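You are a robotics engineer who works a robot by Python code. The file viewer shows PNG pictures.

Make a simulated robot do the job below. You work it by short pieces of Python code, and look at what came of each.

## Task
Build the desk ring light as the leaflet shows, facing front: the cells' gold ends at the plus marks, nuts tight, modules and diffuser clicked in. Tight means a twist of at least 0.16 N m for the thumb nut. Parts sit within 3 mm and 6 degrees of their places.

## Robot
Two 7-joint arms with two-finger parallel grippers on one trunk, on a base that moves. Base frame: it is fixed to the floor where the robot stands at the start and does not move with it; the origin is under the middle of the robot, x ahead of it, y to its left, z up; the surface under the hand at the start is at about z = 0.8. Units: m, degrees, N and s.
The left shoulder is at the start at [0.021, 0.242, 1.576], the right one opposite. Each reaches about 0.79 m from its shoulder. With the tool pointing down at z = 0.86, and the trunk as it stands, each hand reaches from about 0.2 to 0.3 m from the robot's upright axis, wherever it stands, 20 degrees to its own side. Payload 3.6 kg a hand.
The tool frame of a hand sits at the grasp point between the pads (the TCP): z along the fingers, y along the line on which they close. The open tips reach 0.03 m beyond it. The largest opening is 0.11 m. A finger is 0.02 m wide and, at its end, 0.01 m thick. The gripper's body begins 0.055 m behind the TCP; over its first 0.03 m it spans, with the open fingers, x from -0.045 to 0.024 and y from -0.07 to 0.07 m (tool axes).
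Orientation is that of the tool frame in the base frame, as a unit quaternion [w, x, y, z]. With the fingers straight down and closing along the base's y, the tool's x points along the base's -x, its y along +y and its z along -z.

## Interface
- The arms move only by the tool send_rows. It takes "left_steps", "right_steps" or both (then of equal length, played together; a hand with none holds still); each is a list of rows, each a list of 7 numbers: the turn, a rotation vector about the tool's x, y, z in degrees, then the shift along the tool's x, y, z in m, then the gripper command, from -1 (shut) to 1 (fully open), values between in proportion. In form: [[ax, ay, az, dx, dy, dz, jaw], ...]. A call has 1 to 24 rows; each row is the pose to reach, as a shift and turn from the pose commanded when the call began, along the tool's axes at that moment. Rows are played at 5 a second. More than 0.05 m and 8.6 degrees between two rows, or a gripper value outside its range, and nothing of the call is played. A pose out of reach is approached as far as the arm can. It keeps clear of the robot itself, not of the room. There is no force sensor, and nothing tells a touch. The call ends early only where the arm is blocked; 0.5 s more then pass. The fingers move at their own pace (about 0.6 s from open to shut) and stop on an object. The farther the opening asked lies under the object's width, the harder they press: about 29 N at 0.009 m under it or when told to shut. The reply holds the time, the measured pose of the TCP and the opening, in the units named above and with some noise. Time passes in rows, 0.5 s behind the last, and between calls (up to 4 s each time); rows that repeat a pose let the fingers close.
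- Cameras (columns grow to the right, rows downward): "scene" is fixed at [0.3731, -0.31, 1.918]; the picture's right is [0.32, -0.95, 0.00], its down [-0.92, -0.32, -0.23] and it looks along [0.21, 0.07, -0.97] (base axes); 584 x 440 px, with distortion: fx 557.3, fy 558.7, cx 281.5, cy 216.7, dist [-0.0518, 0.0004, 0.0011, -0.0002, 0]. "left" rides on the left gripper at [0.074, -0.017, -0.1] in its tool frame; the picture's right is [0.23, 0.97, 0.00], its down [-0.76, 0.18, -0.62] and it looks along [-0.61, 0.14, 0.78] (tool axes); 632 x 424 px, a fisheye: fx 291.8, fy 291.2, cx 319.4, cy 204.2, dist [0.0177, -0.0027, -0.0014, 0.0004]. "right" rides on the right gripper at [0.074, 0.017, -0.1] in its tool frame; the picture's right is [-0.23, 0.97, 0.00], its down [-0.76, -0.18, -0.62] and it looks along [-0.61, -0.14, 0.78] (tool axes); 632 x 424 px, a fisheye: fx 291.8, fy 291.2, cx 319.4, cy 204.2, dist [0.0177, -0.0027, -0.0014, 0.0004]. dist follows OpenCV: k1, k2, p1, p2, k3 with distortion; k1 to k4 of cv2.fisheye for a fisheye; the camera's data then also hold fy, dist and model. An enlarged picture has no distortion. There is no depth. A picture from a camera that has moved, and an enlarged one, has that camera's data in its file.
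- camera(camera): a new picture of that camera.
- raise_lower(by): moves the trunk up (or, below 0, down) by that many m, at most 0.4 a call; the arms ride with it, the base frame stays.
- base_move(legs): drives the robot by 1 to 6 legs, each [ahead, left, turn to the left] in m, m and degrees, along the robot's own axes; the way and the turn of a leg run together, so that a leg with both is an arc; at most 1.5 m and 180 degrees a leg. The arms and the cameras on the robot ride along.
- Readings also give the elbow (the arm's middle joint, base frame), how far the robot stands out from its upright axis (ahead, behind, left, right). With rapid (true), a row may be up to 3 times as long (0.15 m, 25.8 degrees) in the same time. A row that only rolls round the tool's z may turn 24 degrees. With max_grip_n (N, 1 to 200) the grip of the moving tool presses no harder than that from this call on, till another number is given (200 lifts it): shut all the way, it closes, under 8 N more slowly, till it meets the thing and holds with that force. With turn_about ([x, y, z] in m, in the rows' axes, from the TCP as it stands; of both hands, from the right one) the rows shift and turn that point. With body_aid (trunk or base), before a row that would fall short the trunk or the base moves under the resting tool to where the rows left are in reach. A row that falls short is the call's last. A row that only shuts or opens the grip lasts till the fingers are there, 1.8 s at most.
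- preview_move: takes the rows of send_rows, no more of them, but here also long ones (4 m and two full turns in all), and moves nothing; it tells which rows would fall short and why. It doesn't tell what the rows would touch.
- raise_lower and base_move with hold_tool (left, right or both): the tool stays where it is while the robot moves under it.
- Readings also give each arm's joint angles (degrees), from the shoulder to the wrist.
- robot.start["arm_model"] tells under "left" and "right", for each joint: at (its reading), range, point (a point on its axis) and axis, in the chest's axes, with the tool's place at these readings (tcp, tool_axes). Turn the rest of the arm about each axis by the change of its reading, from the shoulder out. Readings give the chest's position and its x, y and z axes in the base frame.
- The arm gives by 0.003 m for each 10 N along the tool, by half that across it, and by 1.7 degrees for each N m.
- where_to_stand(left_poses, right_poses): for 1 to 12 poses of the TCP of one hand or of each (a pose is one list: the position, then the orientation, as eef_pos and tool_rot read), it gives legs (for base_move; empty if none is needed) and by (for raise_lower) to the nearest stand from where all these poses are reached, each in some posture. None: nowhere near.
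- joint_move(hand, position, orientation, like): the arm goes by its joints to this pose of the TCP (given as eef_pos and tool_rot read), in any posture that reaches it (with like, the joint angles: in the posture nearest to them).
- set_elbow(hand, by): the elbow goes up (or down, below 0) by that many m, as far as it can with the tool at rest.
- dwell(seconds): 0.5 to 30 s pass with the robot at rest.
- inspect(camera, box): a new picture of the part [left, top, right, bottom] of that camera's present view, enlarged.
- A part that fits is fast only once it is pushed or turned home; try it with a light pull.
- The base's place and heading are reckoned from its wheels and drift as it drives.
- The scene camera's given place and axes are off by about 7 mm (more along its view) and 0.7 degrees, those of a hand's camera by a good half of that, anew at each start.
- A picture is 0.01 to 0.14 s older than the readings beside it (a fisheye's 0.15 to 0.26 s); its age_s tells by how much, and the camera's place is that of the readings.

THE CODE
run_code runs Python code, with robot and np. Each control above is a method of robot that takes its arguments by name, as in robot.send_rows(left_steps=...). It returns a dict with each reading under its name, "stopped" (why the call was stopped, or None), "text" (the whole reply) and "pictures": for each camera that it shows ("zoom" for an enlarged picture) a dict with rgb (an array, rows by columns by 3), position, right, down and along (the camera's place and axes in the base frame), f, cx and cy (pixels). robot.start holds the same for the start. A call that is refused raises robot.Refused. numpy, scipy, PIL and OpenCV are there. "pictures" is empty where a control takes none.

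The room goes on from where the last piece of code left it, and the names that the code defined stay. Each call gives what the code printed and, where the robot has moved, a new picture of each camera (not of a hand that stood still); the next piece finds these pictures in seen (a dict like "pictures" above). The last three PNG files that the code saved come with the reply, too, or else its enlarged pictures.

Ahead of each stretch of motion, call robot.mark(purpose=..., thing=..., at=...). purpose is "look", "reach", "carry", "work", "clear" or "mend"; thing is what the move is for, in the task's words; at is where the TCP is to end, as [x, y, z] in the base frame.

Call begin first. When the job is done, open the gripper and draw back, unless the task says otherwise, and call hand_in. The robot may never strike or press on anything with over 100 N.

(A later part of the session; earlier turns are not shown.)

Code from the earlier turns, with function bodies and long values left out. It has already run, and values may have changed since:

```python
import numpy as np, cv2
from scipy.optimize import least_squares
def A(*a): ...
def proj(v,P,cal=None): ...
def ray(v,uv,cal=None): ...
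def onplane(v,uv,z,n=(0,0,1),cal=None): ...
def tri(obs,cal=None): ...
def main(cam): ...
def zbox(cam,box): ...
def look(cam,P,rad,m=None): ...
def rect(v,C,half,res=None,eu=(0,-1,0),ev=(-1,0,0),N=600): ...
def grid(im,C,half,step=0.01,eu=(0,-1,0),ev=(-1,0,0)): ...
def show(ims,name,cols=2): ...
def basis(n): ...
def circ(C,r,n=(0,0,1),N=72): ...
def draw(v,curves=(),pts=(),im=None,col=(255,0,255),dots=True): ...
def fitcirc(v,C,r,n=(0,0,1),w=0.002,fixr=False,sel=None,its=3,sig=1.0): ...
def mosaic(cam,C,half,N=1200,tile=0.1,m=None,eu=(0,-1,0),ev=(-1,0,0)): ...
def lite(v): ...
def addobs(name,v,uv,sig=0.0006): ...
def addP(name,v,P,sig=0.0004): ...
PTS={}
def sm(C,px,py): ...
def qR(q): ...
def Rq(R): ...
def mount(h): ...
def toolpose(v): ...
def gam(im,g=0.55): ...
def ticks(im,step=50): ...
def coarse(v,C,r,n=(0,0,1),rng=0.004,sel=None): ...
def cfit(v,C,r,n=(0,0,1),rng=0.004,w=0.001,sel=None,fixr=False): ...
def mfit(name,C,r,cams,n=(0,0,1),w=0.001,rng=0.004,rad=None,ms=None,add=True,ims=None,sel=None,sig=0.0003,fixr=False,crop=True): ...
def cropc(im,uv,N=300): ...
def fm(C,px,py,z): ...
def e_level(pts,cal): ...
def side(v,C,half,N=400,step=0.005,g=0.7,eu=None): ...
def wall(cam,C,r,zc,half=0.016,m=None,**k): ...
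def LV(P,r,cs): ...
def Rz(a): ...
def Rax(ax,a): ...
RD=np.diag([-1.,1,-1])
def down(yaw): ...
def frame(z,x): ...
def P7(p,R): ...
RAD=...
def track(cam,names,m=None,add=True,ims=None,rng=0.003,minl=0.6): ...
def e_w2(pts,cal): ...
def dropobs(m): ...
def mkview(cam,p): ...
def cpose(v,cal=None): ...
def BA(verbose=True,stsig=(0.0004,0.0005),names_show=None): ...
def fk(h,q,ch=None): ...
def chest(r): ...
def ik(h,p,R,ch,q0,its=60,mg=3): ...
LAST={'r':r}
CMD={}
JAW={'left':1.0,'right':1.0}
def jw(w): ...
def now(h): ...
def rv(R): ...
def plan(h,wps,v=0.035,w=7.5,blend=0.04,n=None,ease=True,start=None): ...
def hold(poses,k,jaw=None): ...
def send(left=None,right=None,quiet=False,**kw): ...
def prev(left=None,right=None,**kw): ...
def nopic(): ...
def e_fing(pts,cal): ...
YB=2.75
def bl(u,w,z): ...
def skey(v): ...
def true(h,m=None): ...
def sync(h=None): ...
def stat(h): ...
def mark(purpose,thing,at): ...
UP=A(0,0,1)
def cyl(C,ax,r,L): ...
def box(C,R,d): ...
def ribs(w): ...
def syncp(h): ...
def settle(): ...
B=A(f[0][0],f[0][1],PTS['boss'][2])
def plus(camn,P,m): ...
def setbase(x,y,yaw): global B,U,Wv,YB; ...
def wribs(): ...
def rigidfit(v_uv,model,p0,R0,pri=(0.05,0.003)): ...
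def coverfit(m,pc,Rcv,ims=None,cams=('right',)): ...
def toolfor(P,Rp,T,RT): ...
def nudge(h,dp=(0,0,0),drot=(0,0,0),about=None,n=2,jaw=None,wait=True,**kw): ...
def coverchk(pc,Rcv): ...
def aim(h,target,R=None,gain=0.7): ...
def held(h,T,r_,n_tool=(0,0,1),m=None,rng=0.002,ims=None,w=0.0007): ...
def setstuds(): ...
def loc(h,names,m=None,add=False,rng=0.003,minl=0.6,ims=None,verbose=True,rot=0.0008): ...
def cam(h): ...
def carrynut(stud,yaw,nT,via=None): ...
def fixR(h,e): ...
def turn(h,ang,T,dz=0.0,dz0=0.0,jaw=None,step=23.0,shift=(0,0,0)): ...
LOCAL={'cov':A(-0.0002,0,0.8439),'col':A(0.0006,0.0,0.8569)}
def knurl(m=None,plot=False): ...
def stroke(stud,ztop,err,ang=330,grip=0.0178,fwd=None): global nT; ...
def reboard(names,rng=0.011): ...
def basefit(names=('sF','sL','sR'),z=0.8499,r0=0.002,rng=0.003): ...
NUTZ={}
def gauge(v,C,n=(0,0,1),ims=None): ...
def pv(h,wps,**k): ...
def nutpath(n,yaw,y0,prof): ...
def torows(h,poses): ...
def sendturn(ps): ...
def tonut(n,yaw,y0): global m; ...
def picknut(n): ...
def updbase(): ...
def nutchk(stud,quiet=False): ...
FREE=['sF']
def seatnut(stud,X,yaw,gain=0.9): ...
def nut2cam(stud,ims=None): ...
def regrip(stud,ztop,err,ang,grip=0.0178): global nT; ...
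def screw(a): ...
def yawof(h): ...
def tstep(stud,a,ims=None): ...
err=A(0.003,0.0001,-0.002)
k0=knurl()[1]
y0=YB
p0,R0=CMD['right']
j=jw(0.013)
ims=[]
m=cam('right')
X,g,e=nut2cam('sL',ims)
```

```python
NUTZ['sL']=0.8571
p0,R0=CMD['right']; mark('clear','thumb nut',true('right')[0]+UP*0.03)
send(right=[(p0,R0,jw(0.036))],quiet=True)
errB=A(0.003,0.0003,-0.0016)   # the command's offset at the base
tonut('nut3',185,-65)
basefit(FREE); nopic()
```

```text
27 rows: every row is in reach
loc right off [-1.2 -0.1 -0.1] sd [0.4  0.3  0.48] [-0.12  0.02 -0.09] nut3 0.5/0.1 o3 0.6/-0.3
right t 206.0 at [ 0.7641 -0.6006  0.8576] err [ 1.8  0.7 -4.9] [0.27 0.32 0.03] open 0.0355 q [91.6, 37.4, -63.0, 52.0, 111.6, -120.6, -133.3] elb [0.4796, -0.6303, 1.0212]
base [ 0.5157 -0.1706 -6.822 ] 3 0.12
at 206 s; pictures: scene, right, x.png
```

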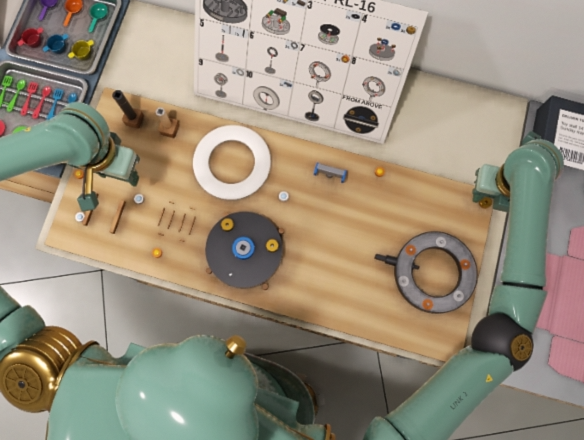

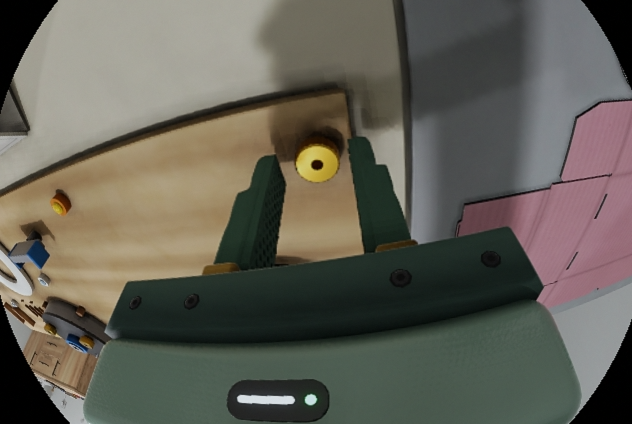

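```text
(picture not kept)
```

```python
fixR('right',(0.19,0.19,0)); updbase()
p,R=true('right'); g=A(PTS['nut3'][0],PTS['nut3'][1],0.8485); aim('right',g,gain=0.9)
ps=plan('right',[(g,down(185),None)],n=2); ps=hold(ps,1,jw(0.0178)); ps=hold(ps,2)
send(right=ps,quiet=True); m=cam('right'); p,R=true('right',m); print('open',LAST['r']['right_opening'],p)
a,b=held('right',(0,0,0.021),0.011,m=m,rng=0.003); nT,b=held('right',a,0.00336,m=m,w=0.0004,rng=0.001)
assert 0.02<LAST['r']['right_opening']<0.026
PTS.pop('nut3')
Rt=down(305); t=PTS['sF']+UP*(0.013+0.006)-Rt@nT; p0,R0=CMD['right']
mark('carry','thumb nut',t-UP*0.008)
ps=plan('right',[(A(p0[0],p0[1],0.875),None,None,0.7),(A(p0[0],p0[1],0.91)+0.06*(t-p0)*A(1,1,0),down(195),None),(A(t[0],t[1],0.92),Rt,None),(t,None,None,0.5)],v=0.035,w=7.5,blend=0.012)
r=prev(right=ps); assert 'every row' in r['text']
send(right=ps,quiet=True); settle()
FREE=[]; LM=['cov','boss','col','w2','diffO','w1','o1','nR','nL']; ims=[]
m=loc('right',LM,rot=0.002,rng=0.007,minl=0.5,ims=ims); stat('right')
p,R=true('right',m); a,b=held('right',nT,0.011,m=m); print(((p+R@nT-PTS['sF'])*1000).round(2))
show(ims,'c1',5)
```

```text
base [ 0.5157 -0.1706 -6.8203] 3 0.12
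open 0.023 [ 0.764  -0.5995  0.8473]
held: in plane [ 0.51  0.2  21.  ] r 10.95 inl 0.87 by radius [ 0.18  0.12 21.53]
held: in plane [ 0.52  0.21 21.  ] r 3.38 inl 1.00 by radius [ 0.86  0.3  20.44]
21 rows: every row is in reach
loc right off [-1.1 -1.2  0.3] sd [0.26 0.36 0.2 ] [-0.03 -0.04 -0.03] cov 1.9/-0.2 boss 1.1/1.7 col 1.8/0.3 diffO 0.7/-0.8 nL 0.8/0.1
right t 212.8 at [ 0.4602 -0.166   0.8913] err [-0.  -1.5  1.4] [-0.01  0.05 -0.05] open 0.023 q [89.9, 0.8, -76.1, 113.4, 133.7, -138.6, -142.9] elb [0.5215, -0.4355, 0.9941]
held: in plane [ 0.21  0.23 21.  ] r 11.12 inl 0.60 by radius [ 1.    0.44 19.71]
[-0.03 -1.45 20.37]
at 213 s; pictures: scene, right, c1.png
```

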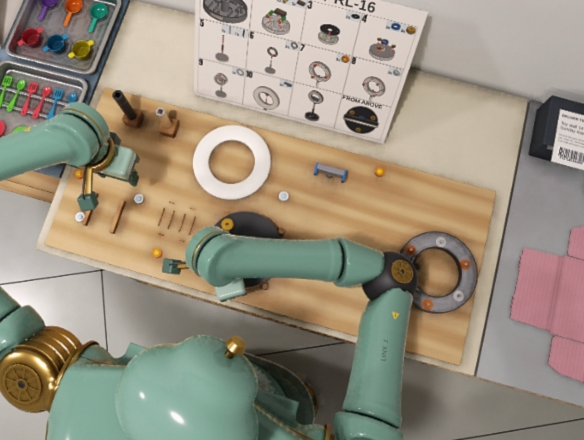

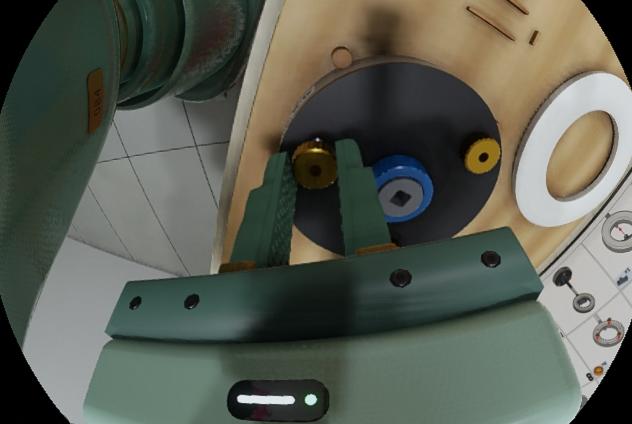

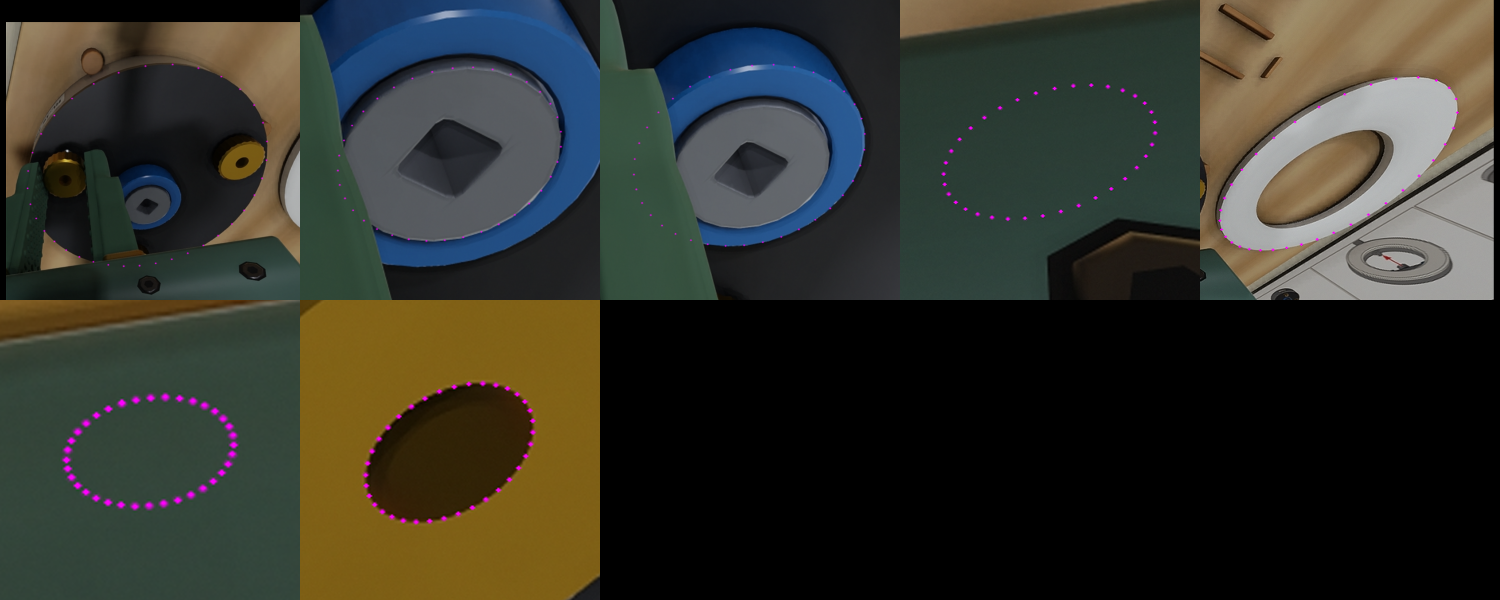

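```python
def updbase_hand(h='right',verbose=True):
    """base pose from the hand camera; the hand is placed by its reading and the fixed parts in view"""
    m=loc(h,['diffO','w1','w2','o1','o3','pa','pf'],rot=0.001,rng=0.006,minl=0.7,verbose=False); ob=[]
    for n,q in [('boss',(0,0))]+[('n'+s[1],0.056*A(np.cos(np.radians(a)),np.sin(np.radians(a)))) for s,a in (('sF',180),('sL',60),('sR',-60)) if s in NUTZ]:
        try: f=cfit(look(h,PTS[n],RAD[n]+0.008,m),PTS[n],RAD[n],rng=0.004,w=0.0005)
        except Exception: continue
        if f[2]>0.6 and abs(f[1]/RAD[n]-1)<0.04: ob.append((A(q),f[0][:2]))
    if len(ob)<2: print('base by hand: too few'); return
    o=least_squares(lambda x: np.concatenate([x[:2]+Rz(x[2])[:2,:2]@q-p for q,p in ob]),[B[0],B[1],YB],x_scale=[1e-3,1e-3,1])
    setbase(*o.x); print('base by hand',o.x,len(ob),(abs(o.fun).max()*1000).round(2)); return True
def updbase():
    if not basefit(FREE): updbase_hand()
    setstuds()
    for n,q in LOCAL.items(): PTS[n]=bl(*q)
    for n in NUTZ: PTS['n'+n[1]]=A(PTS[n][0],PTS[n][1],NUTZ[n]); RAD['n'+n[1]]=0.00338
nT=A(0.0006,0.0002,0.0207); e=p+R@nT-PTS['sF']; p0,R0=CMD['right']; j=JAW['right']; d=A(-e[0],-e[1],0)*0.8; dz=-(e[2]-0.013)-0.002; Rn=down(320)
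dd=R0@nT-Rn@nT
send(right=[(p0+d+dd*0.5+UP*dz*0.3,down(312),j),(p0+d+dd+UP*dz*0.6,Rn,j),(p0+d+dd+UP*dz*0.8,Rn,j),(p0+d+dd+UP*dz,Rn,j)],quiet=True); settle()
updbase(); ims=[]; X,g,e=nut2cam('sF',ims); print(((true('right')[0]+Rn@nT-PTS['sF'])*1000).round(2))
show([gam(look('right',X,0.02)['rgb'],0.6)],'c1')
```

```text
basefit: too few 1
no landmarks
base by hand: too few
top 0.8613 side 0.62 in tool [ 1.1  0.7 20. ] tcp-cmd [ 0.5 -1.6  1.1] tilt [ 0.19 -0.29 -0.04] gauge (np.float64(7.84), 0.002) knurl (23, -5.5, np.float64(0.095)) q7 -154.5 open 0.023
[ 0.49 -0.42 10.77]
at 214 s; pictures: scene, right, c1.png
```

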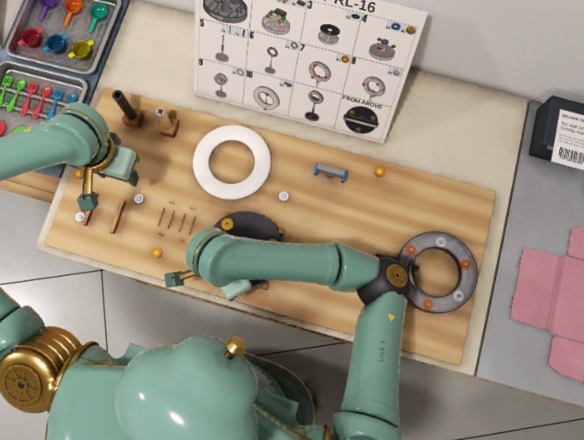

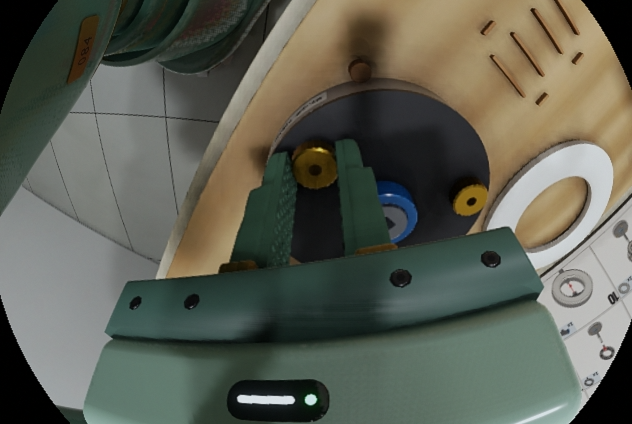

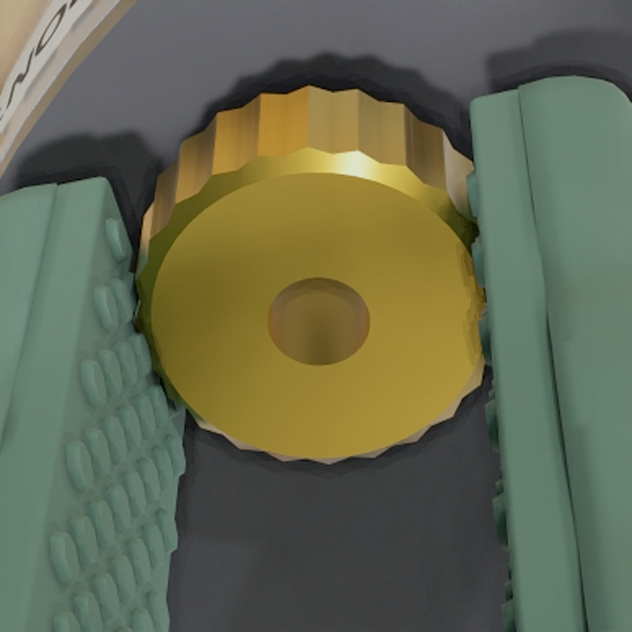

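```python
mark('work','thumb nut',true('right')[0]-UP*0.002)
nT=A(0.0007,0.0003,0.0205); ims=[]
ps=turn('right',335,nT,dz=-0.0009,dz0=-0.001); r=prev(right=ps,rapid=True); assert 'every row' in r['text']
sendturn(ps); settle(); updbase(); X,g,e=nut2cam('sF',ims); print(LAST['r']['right_elbow'])
show(ims,'c1')
```

```text
16 rows: every row is in reach
basefit: too few 1
base by hand: too few
top 0.8593 side 1.53 in tool [ 0.4  0.6 18.7] tcp-cmd [ 0.3 -0.4 -0.3] tilt [ 0.41 -0.24 -0.21] gauge (np.float64(8.4), 0.0) knurl (23, -0.9, np.float64(0.112)) q7 127.2 open 0.0228
[0.4653, -0.3857, 1.2526]
at 218 s; pictures: scene, right, c1.png
```

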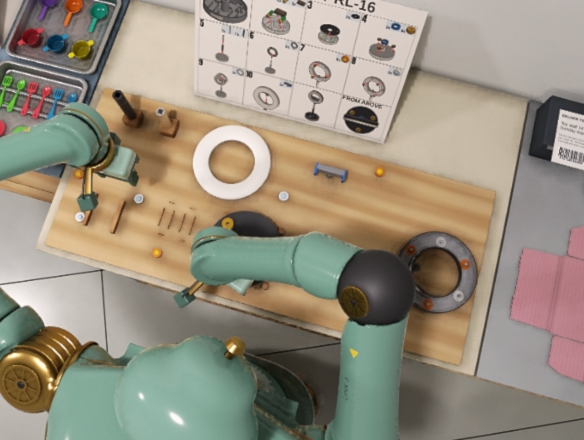

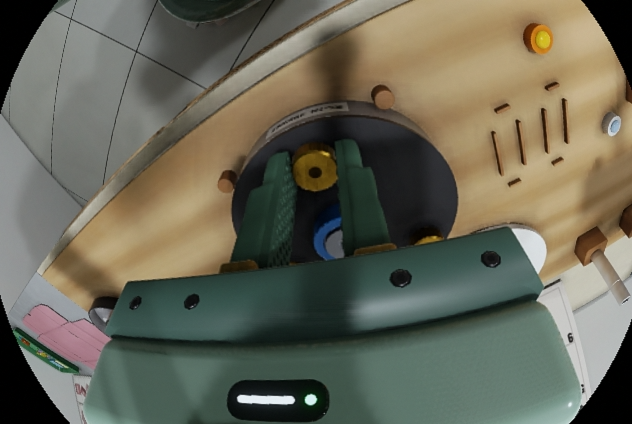

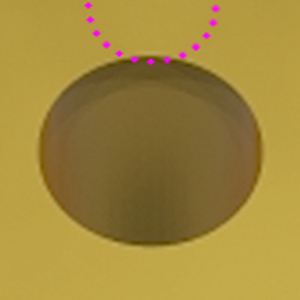

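```python
def updbase_hand(h='left'):
    m=loc(h,['diffO','w1','w2','o2','w3'],rot=0.002,rng=0.004,minl=0.7,verbose=False); ob=[]
    for n,q in [('boss',(0,0))]+[('n'+s[1],0.056*A(np.cos(np.radians(a)),np.sin(np.radians(a)))) for s,a in (('sF',180),('sL',60),('sR',-60)) if s in NUTZ]:
        try: f=cfit(look(h,PTS[n],RAD[n]+0.008,m),PTS[n],RAD[n],rng=0.004,w=0.0005)
        except Exception: continue
        if f[2]>0.6 and abs(f[1]/RAD[n]-1)<0.04: ob.append((A(q),f[0][:2]))
    S=main('scene'); P=PTS['nL']; f=cfit(look('scene',P,0.012,S),P,0.00338,rng=0.004,w=0.0005)
    if f[2]>0.8: ob+= [(0.056*A(0.5,0.866),f[0][:2])]
    if len(ob)<2: print('base by hand: too few'); return
    o=least_squares(lambda x: np.concatenate([x[:2]+Rz(x[2])[:2,:2]@q-p for q,p in ob]),[B[0],B[1],YB],x_scale=[1e-3,1e-3,1])
    setbase(*o.x); print('base by hand',o.x,len(ob),(abs(o.fun).max()*1000).round(2)); return True
updbase(); LM=['cov','w1','o1','silv']; X,g,e=nut2cam('sF',ims); nopic()
```

```text
basefit: too few 1
base by hand [ 0.5169 -0.1702 -7.6571] 3 0.44
top 0.8607 side 0.24 in tool [ 0.7  0.3 18.8] tcp-cmd [ 1.1 -0.3  1.2] tilt [ 0.21 -0.02 -0.09] gauge (np.float64(7.68), 0.001) knurl (23, -1.0, np.float64(0.111)) q7 127.2 open 0.0228
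at 218 s; pictures: x.png
```

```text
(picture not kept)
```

```python
ims=[]; zt=0.8604
for i in range(2):
    regrip('sF',zt,A(0.0008,-0.0006,0.0002),335); screw(335); X,g,e=nut2cam('sF',ims); zt-=0.00093
show(ims,'c1')
```

```text
basefit: too few 1
base by hand [ 0.5168 -0.17   -8.6124] 3 0.37
top 0.8610 side 0.27 in tool [ 0.9  0.3 19.7] tcp-cmd [ 1.5 -0.2  0.9] tilt [-0.16 -0.03  0.09] gauge (np.float64(8.48), 0.0) knurl (23, 0.3, np.float64(0.108)) q7 127.1 open 0.023
basefit: too few 1
base by hand [ 0.5166 -0.1699 -9.4356] 3 0.32
top 0.8588 side 0.22 in tool [ 0.8  0.3 20.1] tcp-cmd [ 1.3 -0.2  0.1] tilt [-0.23  0.12 -0.05] gauge (np.float64(7.96), 0.068) knurl (23, 0.0, np.float64(0.111)) q7 126.8 open 0.0225
at 236 s; pictures: scene, c1.png
```

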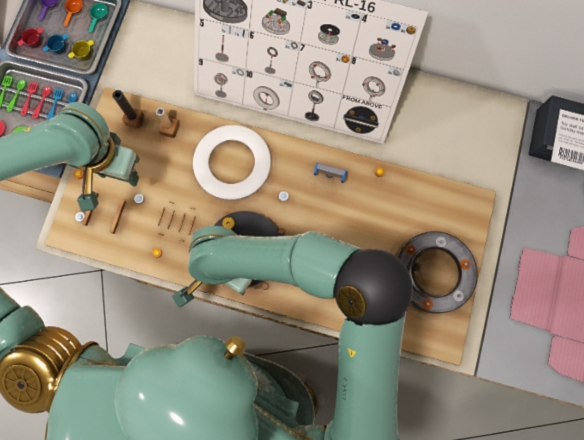

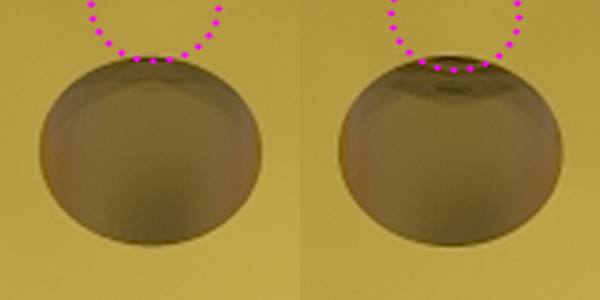

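```python
ims=[]; err=A(0.0013,0.0007,0.0002)
regrip('sF',0.8584,err,335); screw(335); X,g,e=nut2cam('sF',ims)
show(ims,'c1')
```

```text
basefit: too few 1
base by hand [ 0.5172 -0.1707 -9.6662] 3 0.32
top 0.8581 side 0.31 in tool [ 0.4  0.2 19.9] tcp-cmd [ 2.1 -0.5  0.3] tilt [-0.16 -0.01 -0.07] gauge (np.float64(6.96), 0.058) knurl (24, 0.3, np.float64(0.089)) q7 127.0 open 0.0228
at 245 s; pictures: scene, c1.png
```

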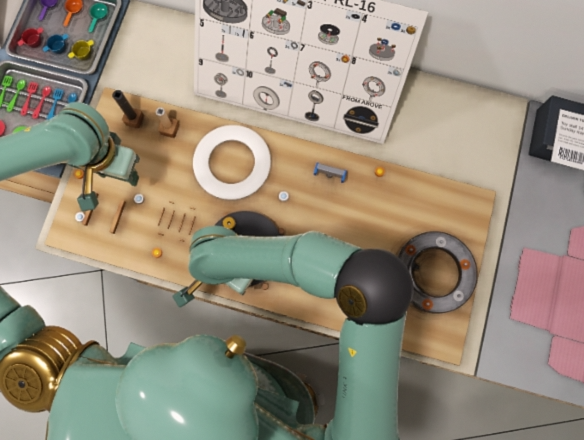

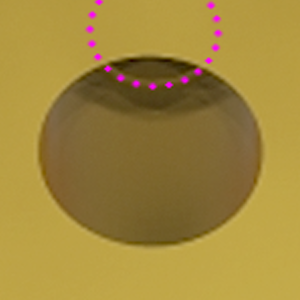

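```python
ims=[]; err=A(0.0018,0.0002,0.0002)
regrip('sF',0.8575,err,130,grip=0.013); kk=knurl()[1]
X,g,e=tstep('sF',90,ims); k0=knurl()[1]; print('slip in the 90',kk,k0); y0=YB
for i in range(4):
    X,g,e=tstep('sF',20,ims); k=knurl()[1]
    if abs((k-k0+7.5)%15-7.5)>0.9 or abs(YB-y0)>0.7: break
show(ims,'c1',5)
```

```text
basefit: too few 1
base by hand [ 0.5166 -0.1708 -9.5196] 3 0.3
yaw 25 top 0.8573 side 0.14 in tool [ 1.4  0.1 20.9] tcp-cmd [2.5 0.3 0.7] tilt [ 0.05  0.08 -0.21] gauge (np.float64(6.76), 0.049) knurl (24, -5.5, np.float64(0.103)) q7 96.5 open 0.023
slip in the 90 -4.8 -5.5
basefit: too few 1
base by hand [ 0.5158 -0.1709 -9.2997] 3 0.32
yaw 5 top 0.8571 side 0.33 in tool [ 1.7  0.3 20. ] tcp-cmd [ 2.1 -0.3 -0.4] tilt [ 0.26 -0.08  0.16] gauge (np.float64(6.66), 0.052) knurl (23, -5.6, np.float64(0.096)) q7 112.3 open 0.023
basefit: too few 1
base by hand [ 0.5157 -0.171  -9.2805] 3 0.33
yaw -15 top 0.8591 side 0.29 in tool [ 1.4  0.4 19.6] tcp-cmd [ 1.3 -1.4  1.2] tilt [ 0.06 -0.12  0.11] gauge (np.float64(6.6), 0.047) knurl (24, -5.8, np.float64(0.093)) q7 127.7 open 0.023
basefit: too few 1
base by hand [ 0.5159 -0.1709 -9.9534] 3 0.29
yaw -35 top 0.8589 side 0.97 in tool [ 1.7  0.5 18.5] tcp-cmd [ 2.3 -0.4  0.1] tilt [-0.22 -0.06  0.01] gauge (np.float64(6.58), 0.053) knurl (24, 0.2, np.float64(0.091)) q7 144.7 open 0.0223
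at 254 s; pictures: scene, right, c1.png
```

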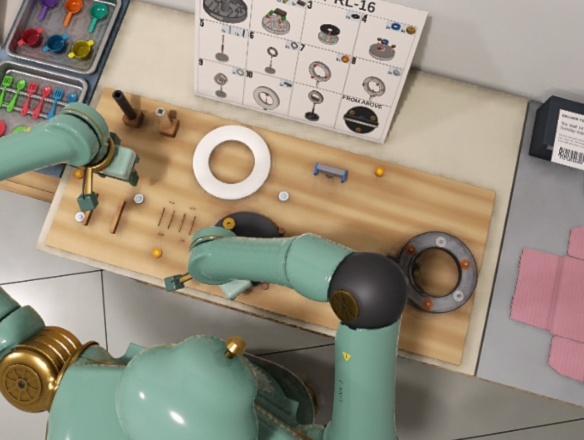

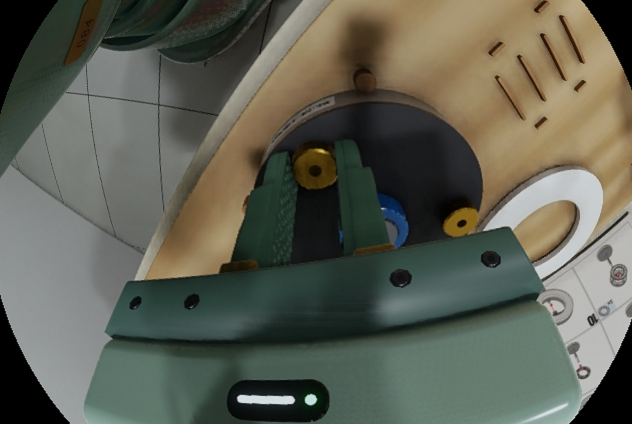

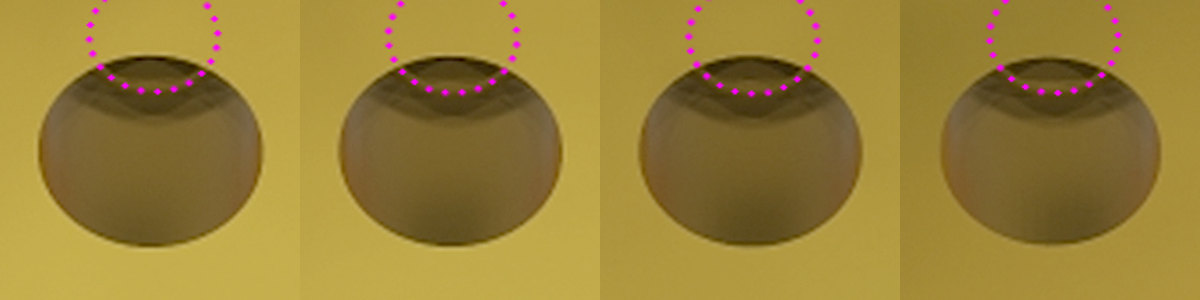

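```python
ims=[]; y0=YB; k0=knurl()[1]
X,g,e=tstep('sF',10,ims); k=knurl()[1]; print(k0,k,YB-y0)
xb=reboard(['o1','o2','o3','w1','w3','silv'],rng=0.003); nopic()
```

```text
basefit: too few 0
base by hand [  0.5166  -0.173  -13.039 ] 3 0.33
yaw -45 top 0.8583 side 1.06 in tool [ 1.2  0.5 18.8] tcp-cmd [ 3.1  0.5 -0.2] tilt [ 0.01 -0.26  0.16] gauge (np.float64(6.62), 0.05) knurl (23, -3.3, np.float64(0.094)) q7 151.9 open 0.0223
0.2 -3.3 -3.08560329658067
board [0.0001 0.0001 0.0003] ['o1', 'o2', 'o3', 'w1', 'silv'] [ 0. -0. -0. -0. -0. -0.  0. -0.  0.  0.]
at 255 s; pictures: scene, right, x.png
```

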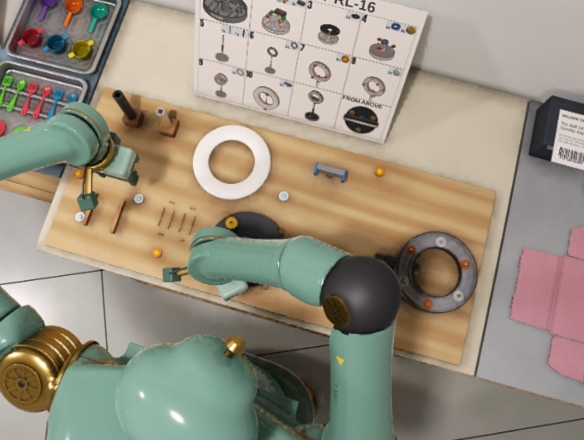

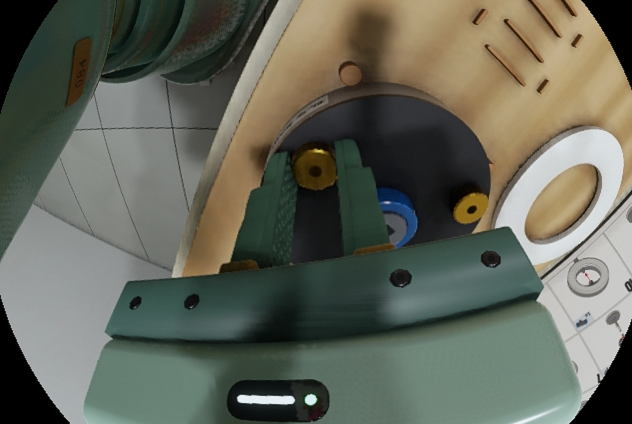

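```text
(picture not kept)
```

```python
ims=[]; y0=YB; k0=knurl()[1]
X,g,e=tstep('sF',10,ims); k=knurl()[1]; print(k0,k,YB-y0)
xb=reboard(['o1','o2','o3','w1','w3','silv'],rng=0.003); nopic()
```

```text
basefit: too few 1
base by hand [  0.5166  -0.173  -13.0552] 3 0.35
yaw -55 top 0.8584 side 1.05 in tool [ 1.1  0.5 18.9] tcp-cmd [3.2 0.3 0. ] tilt [0.31 0.08 0.05] gauge (np.float64(6.62), 0.051) knurl (23, -6.9, np.float64(0.091)) q7 158.5 open 0.0226
-3.3 -6.9 -0.016183031082855237
board [-0.     -0.      0.0001] ['o1', 'o2', 'o3', 'w1', 'silv'] [-0. -0.  0.  0.  0.  0.  0.  0. -0. -0.]
at 256 s; pictures: scene, right, x.png
```

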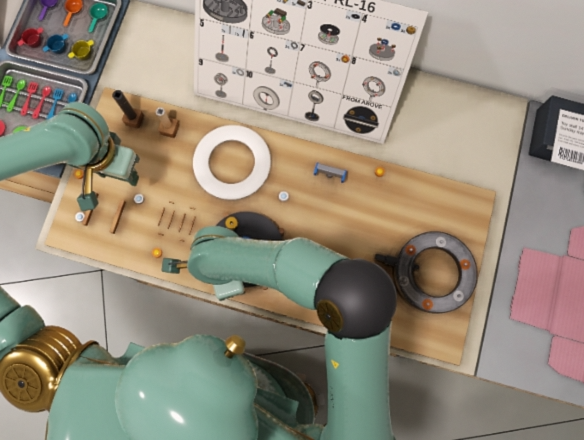

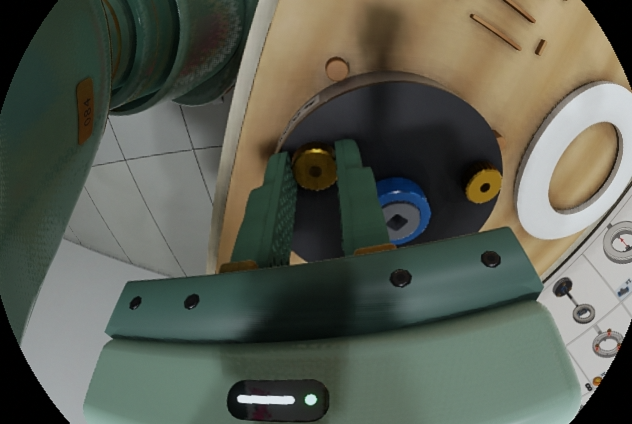

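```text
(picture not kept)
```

```python
NUTZ['sF']=0.8571; updbase()
def hop(stud,yaw,err):
    global nT
    p0,R0=CMD['right']; y0=yawof('right'); tgt=A(PTS[stud][0],PTS[stud][1],0.8571+0.0205)-A(err)
    mark('reach','thumb nut',tgt+A(err))
    send(right=[(p0,R0,jw(0.036))],quiet=True)
    a=A(p0[0],p0[1],0.905); b=A(tgt[0],tgt[1],0.905)
    ps=plan('right',[(a,down(y0+0.15*(yaw-y0)),None),(b,down(y0+0.93*(yaw-y0)),None),(tgt+UP*0.004,down(yaw),None,0.7)],v=0.02,w=12,blend=0.008)
    r=prev(right=ps,rapid=True); assert 'every row' in r['text']
    send(right=ps,quiet=True,rapid=True); settle(); updbase()
    m=loc('right',['cov','boss','col','diffO','w2']+['n'+s[1] for s in NUTZ],rot=0.002,rng=0.006,minl=0.5); stat('right')
    g=A(PTS[stud][0],PTS[stud][1],0.8571+0.0205); d=(g-true('right',m)[0])*A(0.9,0.9,1); p0,R0=CMD['right']
    mark('work','thumb nut',g)
    send(right=[(p0+d,R0,jw(0.036)),(p0+d,R0,jw(0.013)),(p0+d,R0,jw(0.013)),(p0+d,R0,jw(0.013))],quiet=True); nT=A(0,0,0.0205)
def tighten(stud,steps):
    updbase(); k0=knurl()[1]
    for a in steps:
        y0=YB; X,g,e=tstep(stud,a); k=knurl()[1]; slip=(k0-k+1.5)%15-1.5; adv=a-slip+(YB-y0); print('   slip %.1f base %.1f advance %.1f'%(slip,YB-y0,adv)); k0=k
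        R=true('right'); 
        if adv<2.0 or abs((R[1].T@(X-R[0]))[0])>0.005: break
LM=['cov','boss','col','w2','diffO','nR','nL','nF']
hop('sL',65,(0.002,0,0)); tighten('sL',[11,11,11,11]); nopic()
```

```text
basefit: too few 1
base by hand [  0.5167  -0.173  -13.0183] 3 0.36
13 rows: every row is in reach
basefit: too few 1
base by hand [  0.5168  -0.1729 -12.8018] 2 0.08
loc right off [-0.4 -1.2  1.7] sd [0.19 0.23 0.14] [-0.12  0.3  -0.02] cov 2.0/-1.1 boss 0.3/0.0 col 2.9/0.2 diffO 0.5/-0.0 w2 1.9/-0.0 nR 1.3/0.2 nL 1.4/0.1 nF 1.1/0.1
right t 259.8 at [ 0.5548 -0.1312  0.8825] err [1.9 0.9 0.9] [ 0.12  0.22 -0.14] open 0.0358 q [118.0, -3.0, -103.1, 90.0, 130.1, -91.2, 52.0] elb [0.526, -0.4165, 1.1336]
basefit: too few 1
base by hand [  0.5167  -0.1728 -12.6745] 2 0.01
basefit: too few 1
base by hand: too few
yaw 54 top 0.8570 side 0.08 in tool [-0.5  0.5 20.9] tcp-cmd [1.9 0.2 1.3] tilt [-0.02  0.1   0.15] gauge (np.float64(6.72), 0.054) knurl (23, -4.2, np.float64(0.09)) q7 61.4 open 0.0226
   slip 8.3 base 0.0 advance 2.7
base [  0.5158  -0.1724 -13.56  ] 2 0.07
yaw 43 top 0.8570 side 0.05 in tool [-0.5  0.4 20.6] tcp-cmd [1.4 0.3 0.9] tilt [-0.08  0.09  0.07] gauge (np.float64(6.72), 0.054) knurl (23, 0.7, np.float64(0.105)) q7 71.0 open 0.0224
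   slip 10.1 base -0.9 advance 0.0
at 263 s; pictures: scene, right, x.png
```

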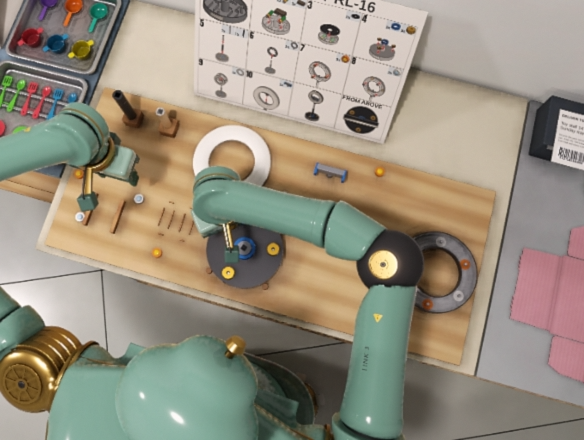

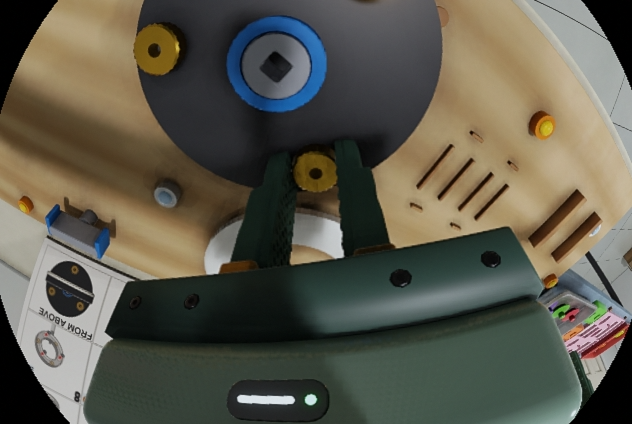

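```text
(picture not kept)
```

```python
hop('sR',112,(0.001,-0.0005,0.001)); tighten('sR',[11,11,11]); nopic()
```

```text
10 rows: every row is in reach
basefit: too few 1
base by hand [  0.5158  -0.172  -13.7071] 3 0.34
loc right off [-0.3 -1.2 -0.4] sd [0.28 0.29 0.19] [-0.12  0.14 -0.1 ] cov 2.6/-0.9 boss 1.3/0.2 col 2.2/0.0 diffO 0.6/1.1 w2 1.5/0.0 nR 0.7/0.1
right t 266.5 at [ 0.5314 -0.2248  0.8812] err [0.7 0.8 0.6] [ 0.07  0.13 -0.07] open 0.0362 q [111.2, 15.4, -95.9, 111.1, 124.9, -100.9, 14.2] elb [0.5281, -0.5151, 1.0996]
basefit: too few 1
base by hand [  0.5161  -0.172  -13.5466] 3 0.36
basefit: too few 1
base by hand [  0.516   -0.172  -13.5942] 3 0.36
yaw 101 top 0.8571 side 0.07 in tool [ 0.9  0.3 20.7] tcp-cmd [1.2 1.7 0.8] tilt [ 0.15 -0.04 -0.29] gauge (np.float64(6.66), 0.049) knurl (24, 4.3, np.float64(0.105)) q7 23.9 open 0.0226
   slip 11.0 base -0.0 advance -0.0
at 269 s; pictures: scene, right, x.png
```

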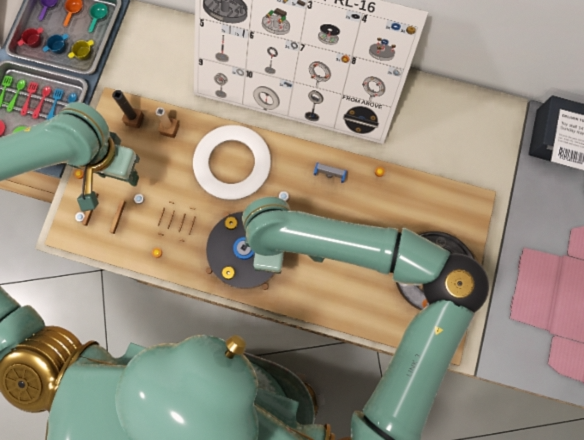

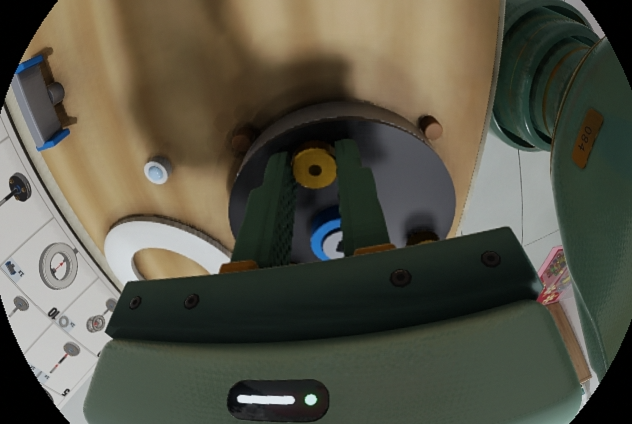

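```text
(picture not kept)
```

```python
p0,R0=CMD['right']; mark('clear','thumb nut',true('right')[0]+UP*0.03)
send(right=[(p0,R0,jw(0.034))],quiet=True)
CMD['right']=(p0+A(0.001,0.001,0.0005),R0); p0=CMD['right'][0]
loc('left',['diffO','w1','w2','o2','w3'],rot=0.002); CMD['left']=(true('left')[0],CMD['left'][1]); fixR('left',(0.22,-0.15,-0.1))
ZM=0.8461
go=A(*PTS['o3'][:2],ZM); gw=A(*PTS['w2'][:2],ZM); print(go,gw)
pr=plan('right',[(p0+UP*0.035,None,None,0.7),(A(go[0]-0.01,go[1],0.915),down(50),jw(0.034)),(go+UP*0.018,down(45),None,0.6)],v=0.03,blend=0.015)
pl=[(CMD['left'][0],CMD['left'][1],JAW['left'])]*3+plan('left',[(A(gw[0],gw[1]+0.01,0.925),down(3),jw(0.034)),(gw+UP*0.018,None,None,0.6)],v=0.03,blend=0.015)
r=prev(pl,pr); assert 'every row' in r['text']
mark('reach','modules',gw)
send(pl,pr,quiet=True); settle(); basefit([]); 
m=loc('right',['o3','pa','pb','pf','pc'],rot=0.001,rng=0.006); stat('right')
ml=loc('left',['w2','diffO','w1','o1','o2'],rot=0.001,rng=0.006); stat('left'); nopic()
```

```text
loc left off [-0.3 -0.   0.1] sd [0.39 0.37 0.25] [-0.03  0.03  0.03] diffO 0.3/-0.6 w1 0.3/-0.3 w2 0.0/-0.2 o2 0.4/-0.3 w3 0.1/-0.3
[ 0.7579 -0.3797  0.8461] [ 0.6466 -0.2088  0.8461]
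18 rows: every row is in reach
base [  0.516   -0.1723 -13.4614] 2 0.09
loc right off [-0.4 -1.   0. ] sd [0.42 0.31 0.79] [-0.01  0.   -0.  ] o3 0.1/-0.7
right t 273.8 at [ 0.7584 -0.38    0.8634] err [ 0.5 -0.3 -0.7] [ 0.18 -0.12  0.16] open 0.0336 q [109.5, 21.0, -102.3, 62.5, 128.8, -98.8, 25.4] elb [0.5223, -0.5423, 1.0888]
loc left off [-0.9 -0.9  0.2] sd [0.23 0.21 0.21] [ 0.01 -0.    0.01] w2 0.4/0.0 diffO 0.5/0.3
left t 273.8 at [ 0.6465 -0.2087  0.865 ] err [-0.1  0.1  0.9] [-0.04 -0.21  0.02] open 0.0335 q [111.1, 10.7, -101.2, 84.0, 125.9, -96.5, 104.7] elb [0.5338, 0.0559, 1.0989]
at 274 s; pictures: scene, right, left, x.png
```

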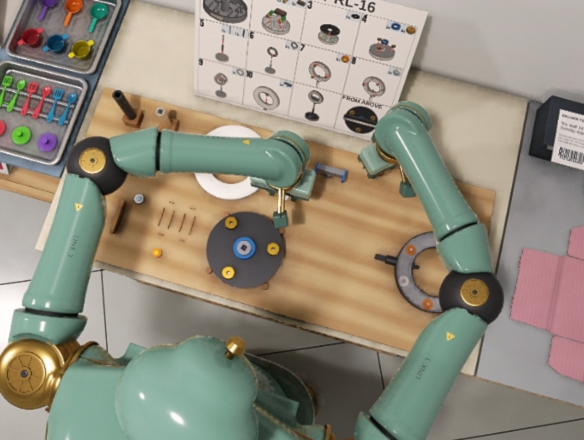

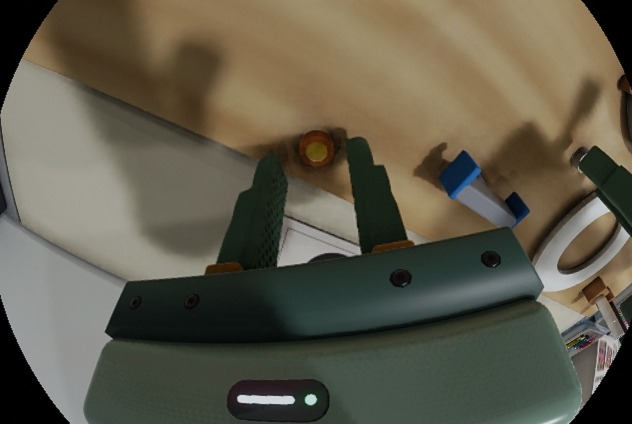

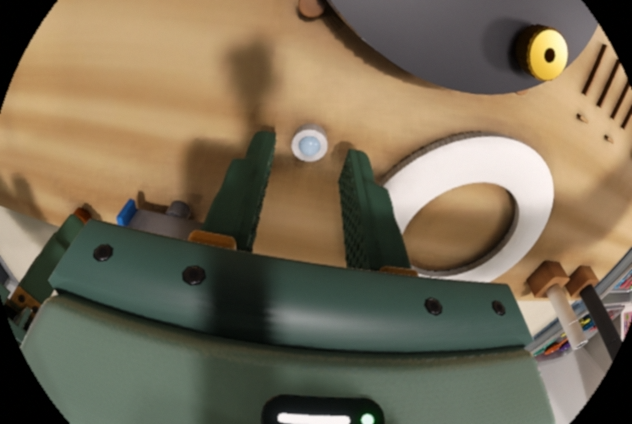

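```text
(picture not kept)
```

```python
aim('left',gw,gain=0.8); aim('right',go,gain=0.6)
pl=plan('left',[(gw,None,None)],n=3); pl=hold(hold(pl,1,jw(0.013)),1)
pr=plan('right',[(go,None,None)],n=3); pr=hold(hold(pr,1,jw(0.013)),1)
send(pl,pr,quiet=True); print(LAST['r']['left_opening'],LAST['r']['right_opening'])
assert 0.016<LAST['r']['left_opening']<0.02 and 0.016<LAST['r']['right_opening']<0.02
tw=A(0.60,0.025,ZM+0.0003); to=A(0.455,-0.062,ZM+0.0003)
mark('carry','white module, out of the lamp\'s way',tw)
pl=plan('left',[(gw+UP*0.045,None,None,0.7),(tw+UP*0.045,None,None),(tw+UP*0.012,None,None,0.6),(tw,None,None,0.2)],v=0.03,blend=0.012)
pr=plan('right',[(go+UP*0.07,None,None,0.6),(A(0.66,-0.36,0.92),down(35),None,0.4)],v=0.03,blend=0.02)
r=prev(pl,pr); assert 'every row' in r['text']
send(pl,pr)
show([gam(look('left',tw-UP*0.03,0.03)['rgb'],0.7)],'c1')
```

```text
0.0178 0.0177
16 rows: every row is in reach
left t 279.0 at [0.6007 0.0246 0.8461] err [ 0.7 -0.4 -0.3] [-0.04 -0.14  0.06] open 0.0178 q [110.9, 53.0, -103.3, 113.2, 118.8, -96.5, 92.3] elb [0.4318, 0.2573, 1.082]
right t 279.0 at [ 0.6609 -0.3606  0.9202] err [ 0.9 -0.6  0.2] [-0.02 -0.1   0.07] open 0.0177 q [122.6, 30.8, -106.5, 94.2, 134.1, -97.9, 54.9] elb [0.4933, -0.5971, 1.1449]
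at 279 s; pictures: scene, right, left, c1.png
```

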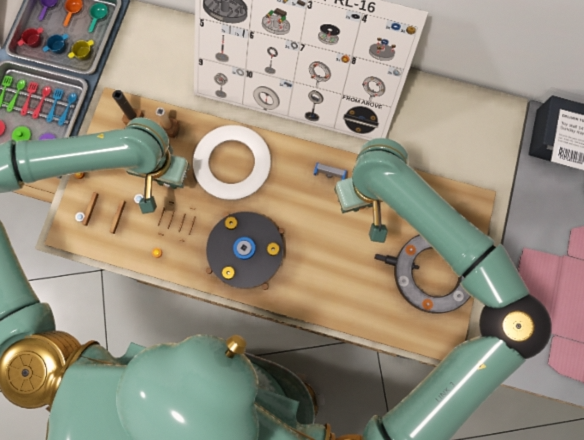

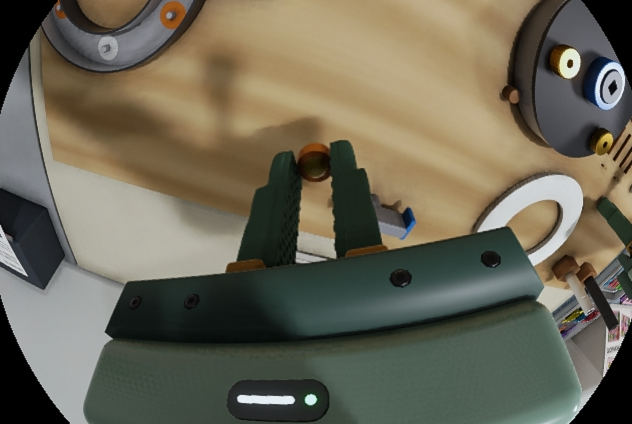

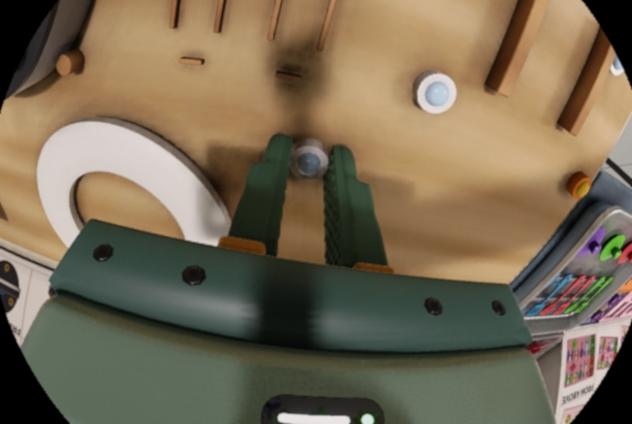

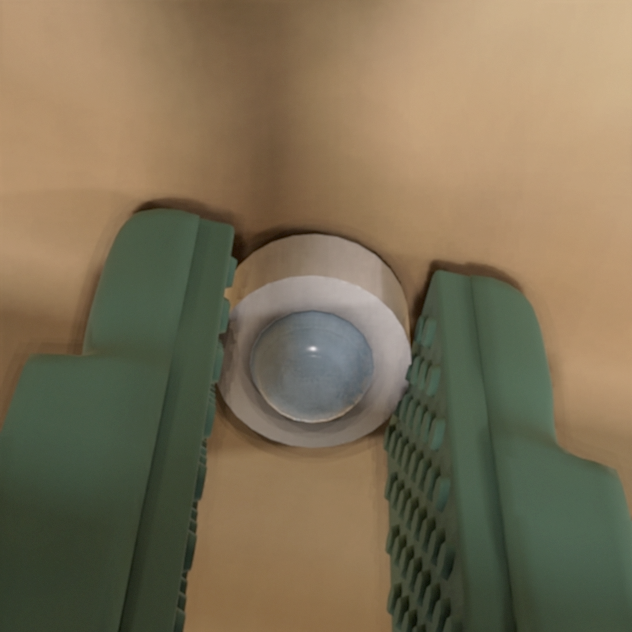

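```python
PTS['w2']=A(0.6005,0.025,PTS['w1'][2]); S=main('scene')
PTS['blk']=PTS['silv']+A(-0.004,0.0798,0.030); RAD['blk']=0.0104
f=cfit(look('scene',PTS['blk'],0.02,S),PTS['blk'],0.0104,rng=0.003); print(f,PTS['blk']); 
if f[2]>0.5: PTS['blk']=f[0]
p0,R0=CMD['left']; hb=A(*PTS['blk'][:2],0.985)
mark('carry','orange module, out of the lamp\'s way',to)
pl=[(p0,R0,jw(0.034))]; JAW['left']=jw(0.034)
pl+=plan('left',[(p0+UP*0.03,None,None,0.6),(A(0.62,0.05,1.0),None,None),(hb+UP*0.012,None,jw(0.04)),(hb,None,None,0.4)],v=0.03,blend=0.02)
pr=plan('right',[(A(0.58,-0.27,0.925),None,None),(to+UP*0.07,down(40),None),(to+UP*0.014,None,None,0.7),(to,None,None,0.2)],v=0.033,blend=0.02)
pr=[(CMD['right'][0],CMD['right'][1],JAW['right'])]+pr
r=prev(pl,pr); assert 'every row' in r['text']
send(pl,pr,quiet=True); settle(); stat('right')
ml=loc('left',['blk','silv','w1','w2','o2','diffO'],rot=0.001,rng=0.005); stat('left')
show([gam(look('right',to-UP*0.03,0.03)['rgb'],0.7),gam(look('left',PTS['blk'],0.03)['rgb'],0.5)],'c1')
```

```text
(array([0.7078, 0.1458, 0.9364]), np.float64(0.01035286640797928), np.float64(0.6583333333333333), 0.04770874488667112) [0.7073 0.1458 0.9364]
19 rows: every row is in reach
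right t 283.8 at [ 0.4548 -0.0611  0.8472] err [-0.2  0.9  0.8] [0.04 0.12 0.18] open 0.0178 q [121.2, -19.2, -107.3, 91.4, 128.5, -80.1, 87.7] elb [0.4958, -0.3305, 1.1385]
loc left off [-1.5 -0.4  0.5] sd [0.24 0.2  0.3 ] [-0.01  0.    0.01] blk 0.2/0.8 silv 0.6/-0.4 diffO 0.5/-0.6
left t 283.8 at [0.7082 0.1451 0.9857] err [ 0.4 -0.7  0.7] [-0.18 -0.07  0.04] open 0.0388 q [122.8, 49.4, -98.5, 75.0, 140.9, -120.3, 69.7] elb [0.4373, 0.2441, 1.1325]
at 284 s; pictures: scene, right, left, c1.png
```

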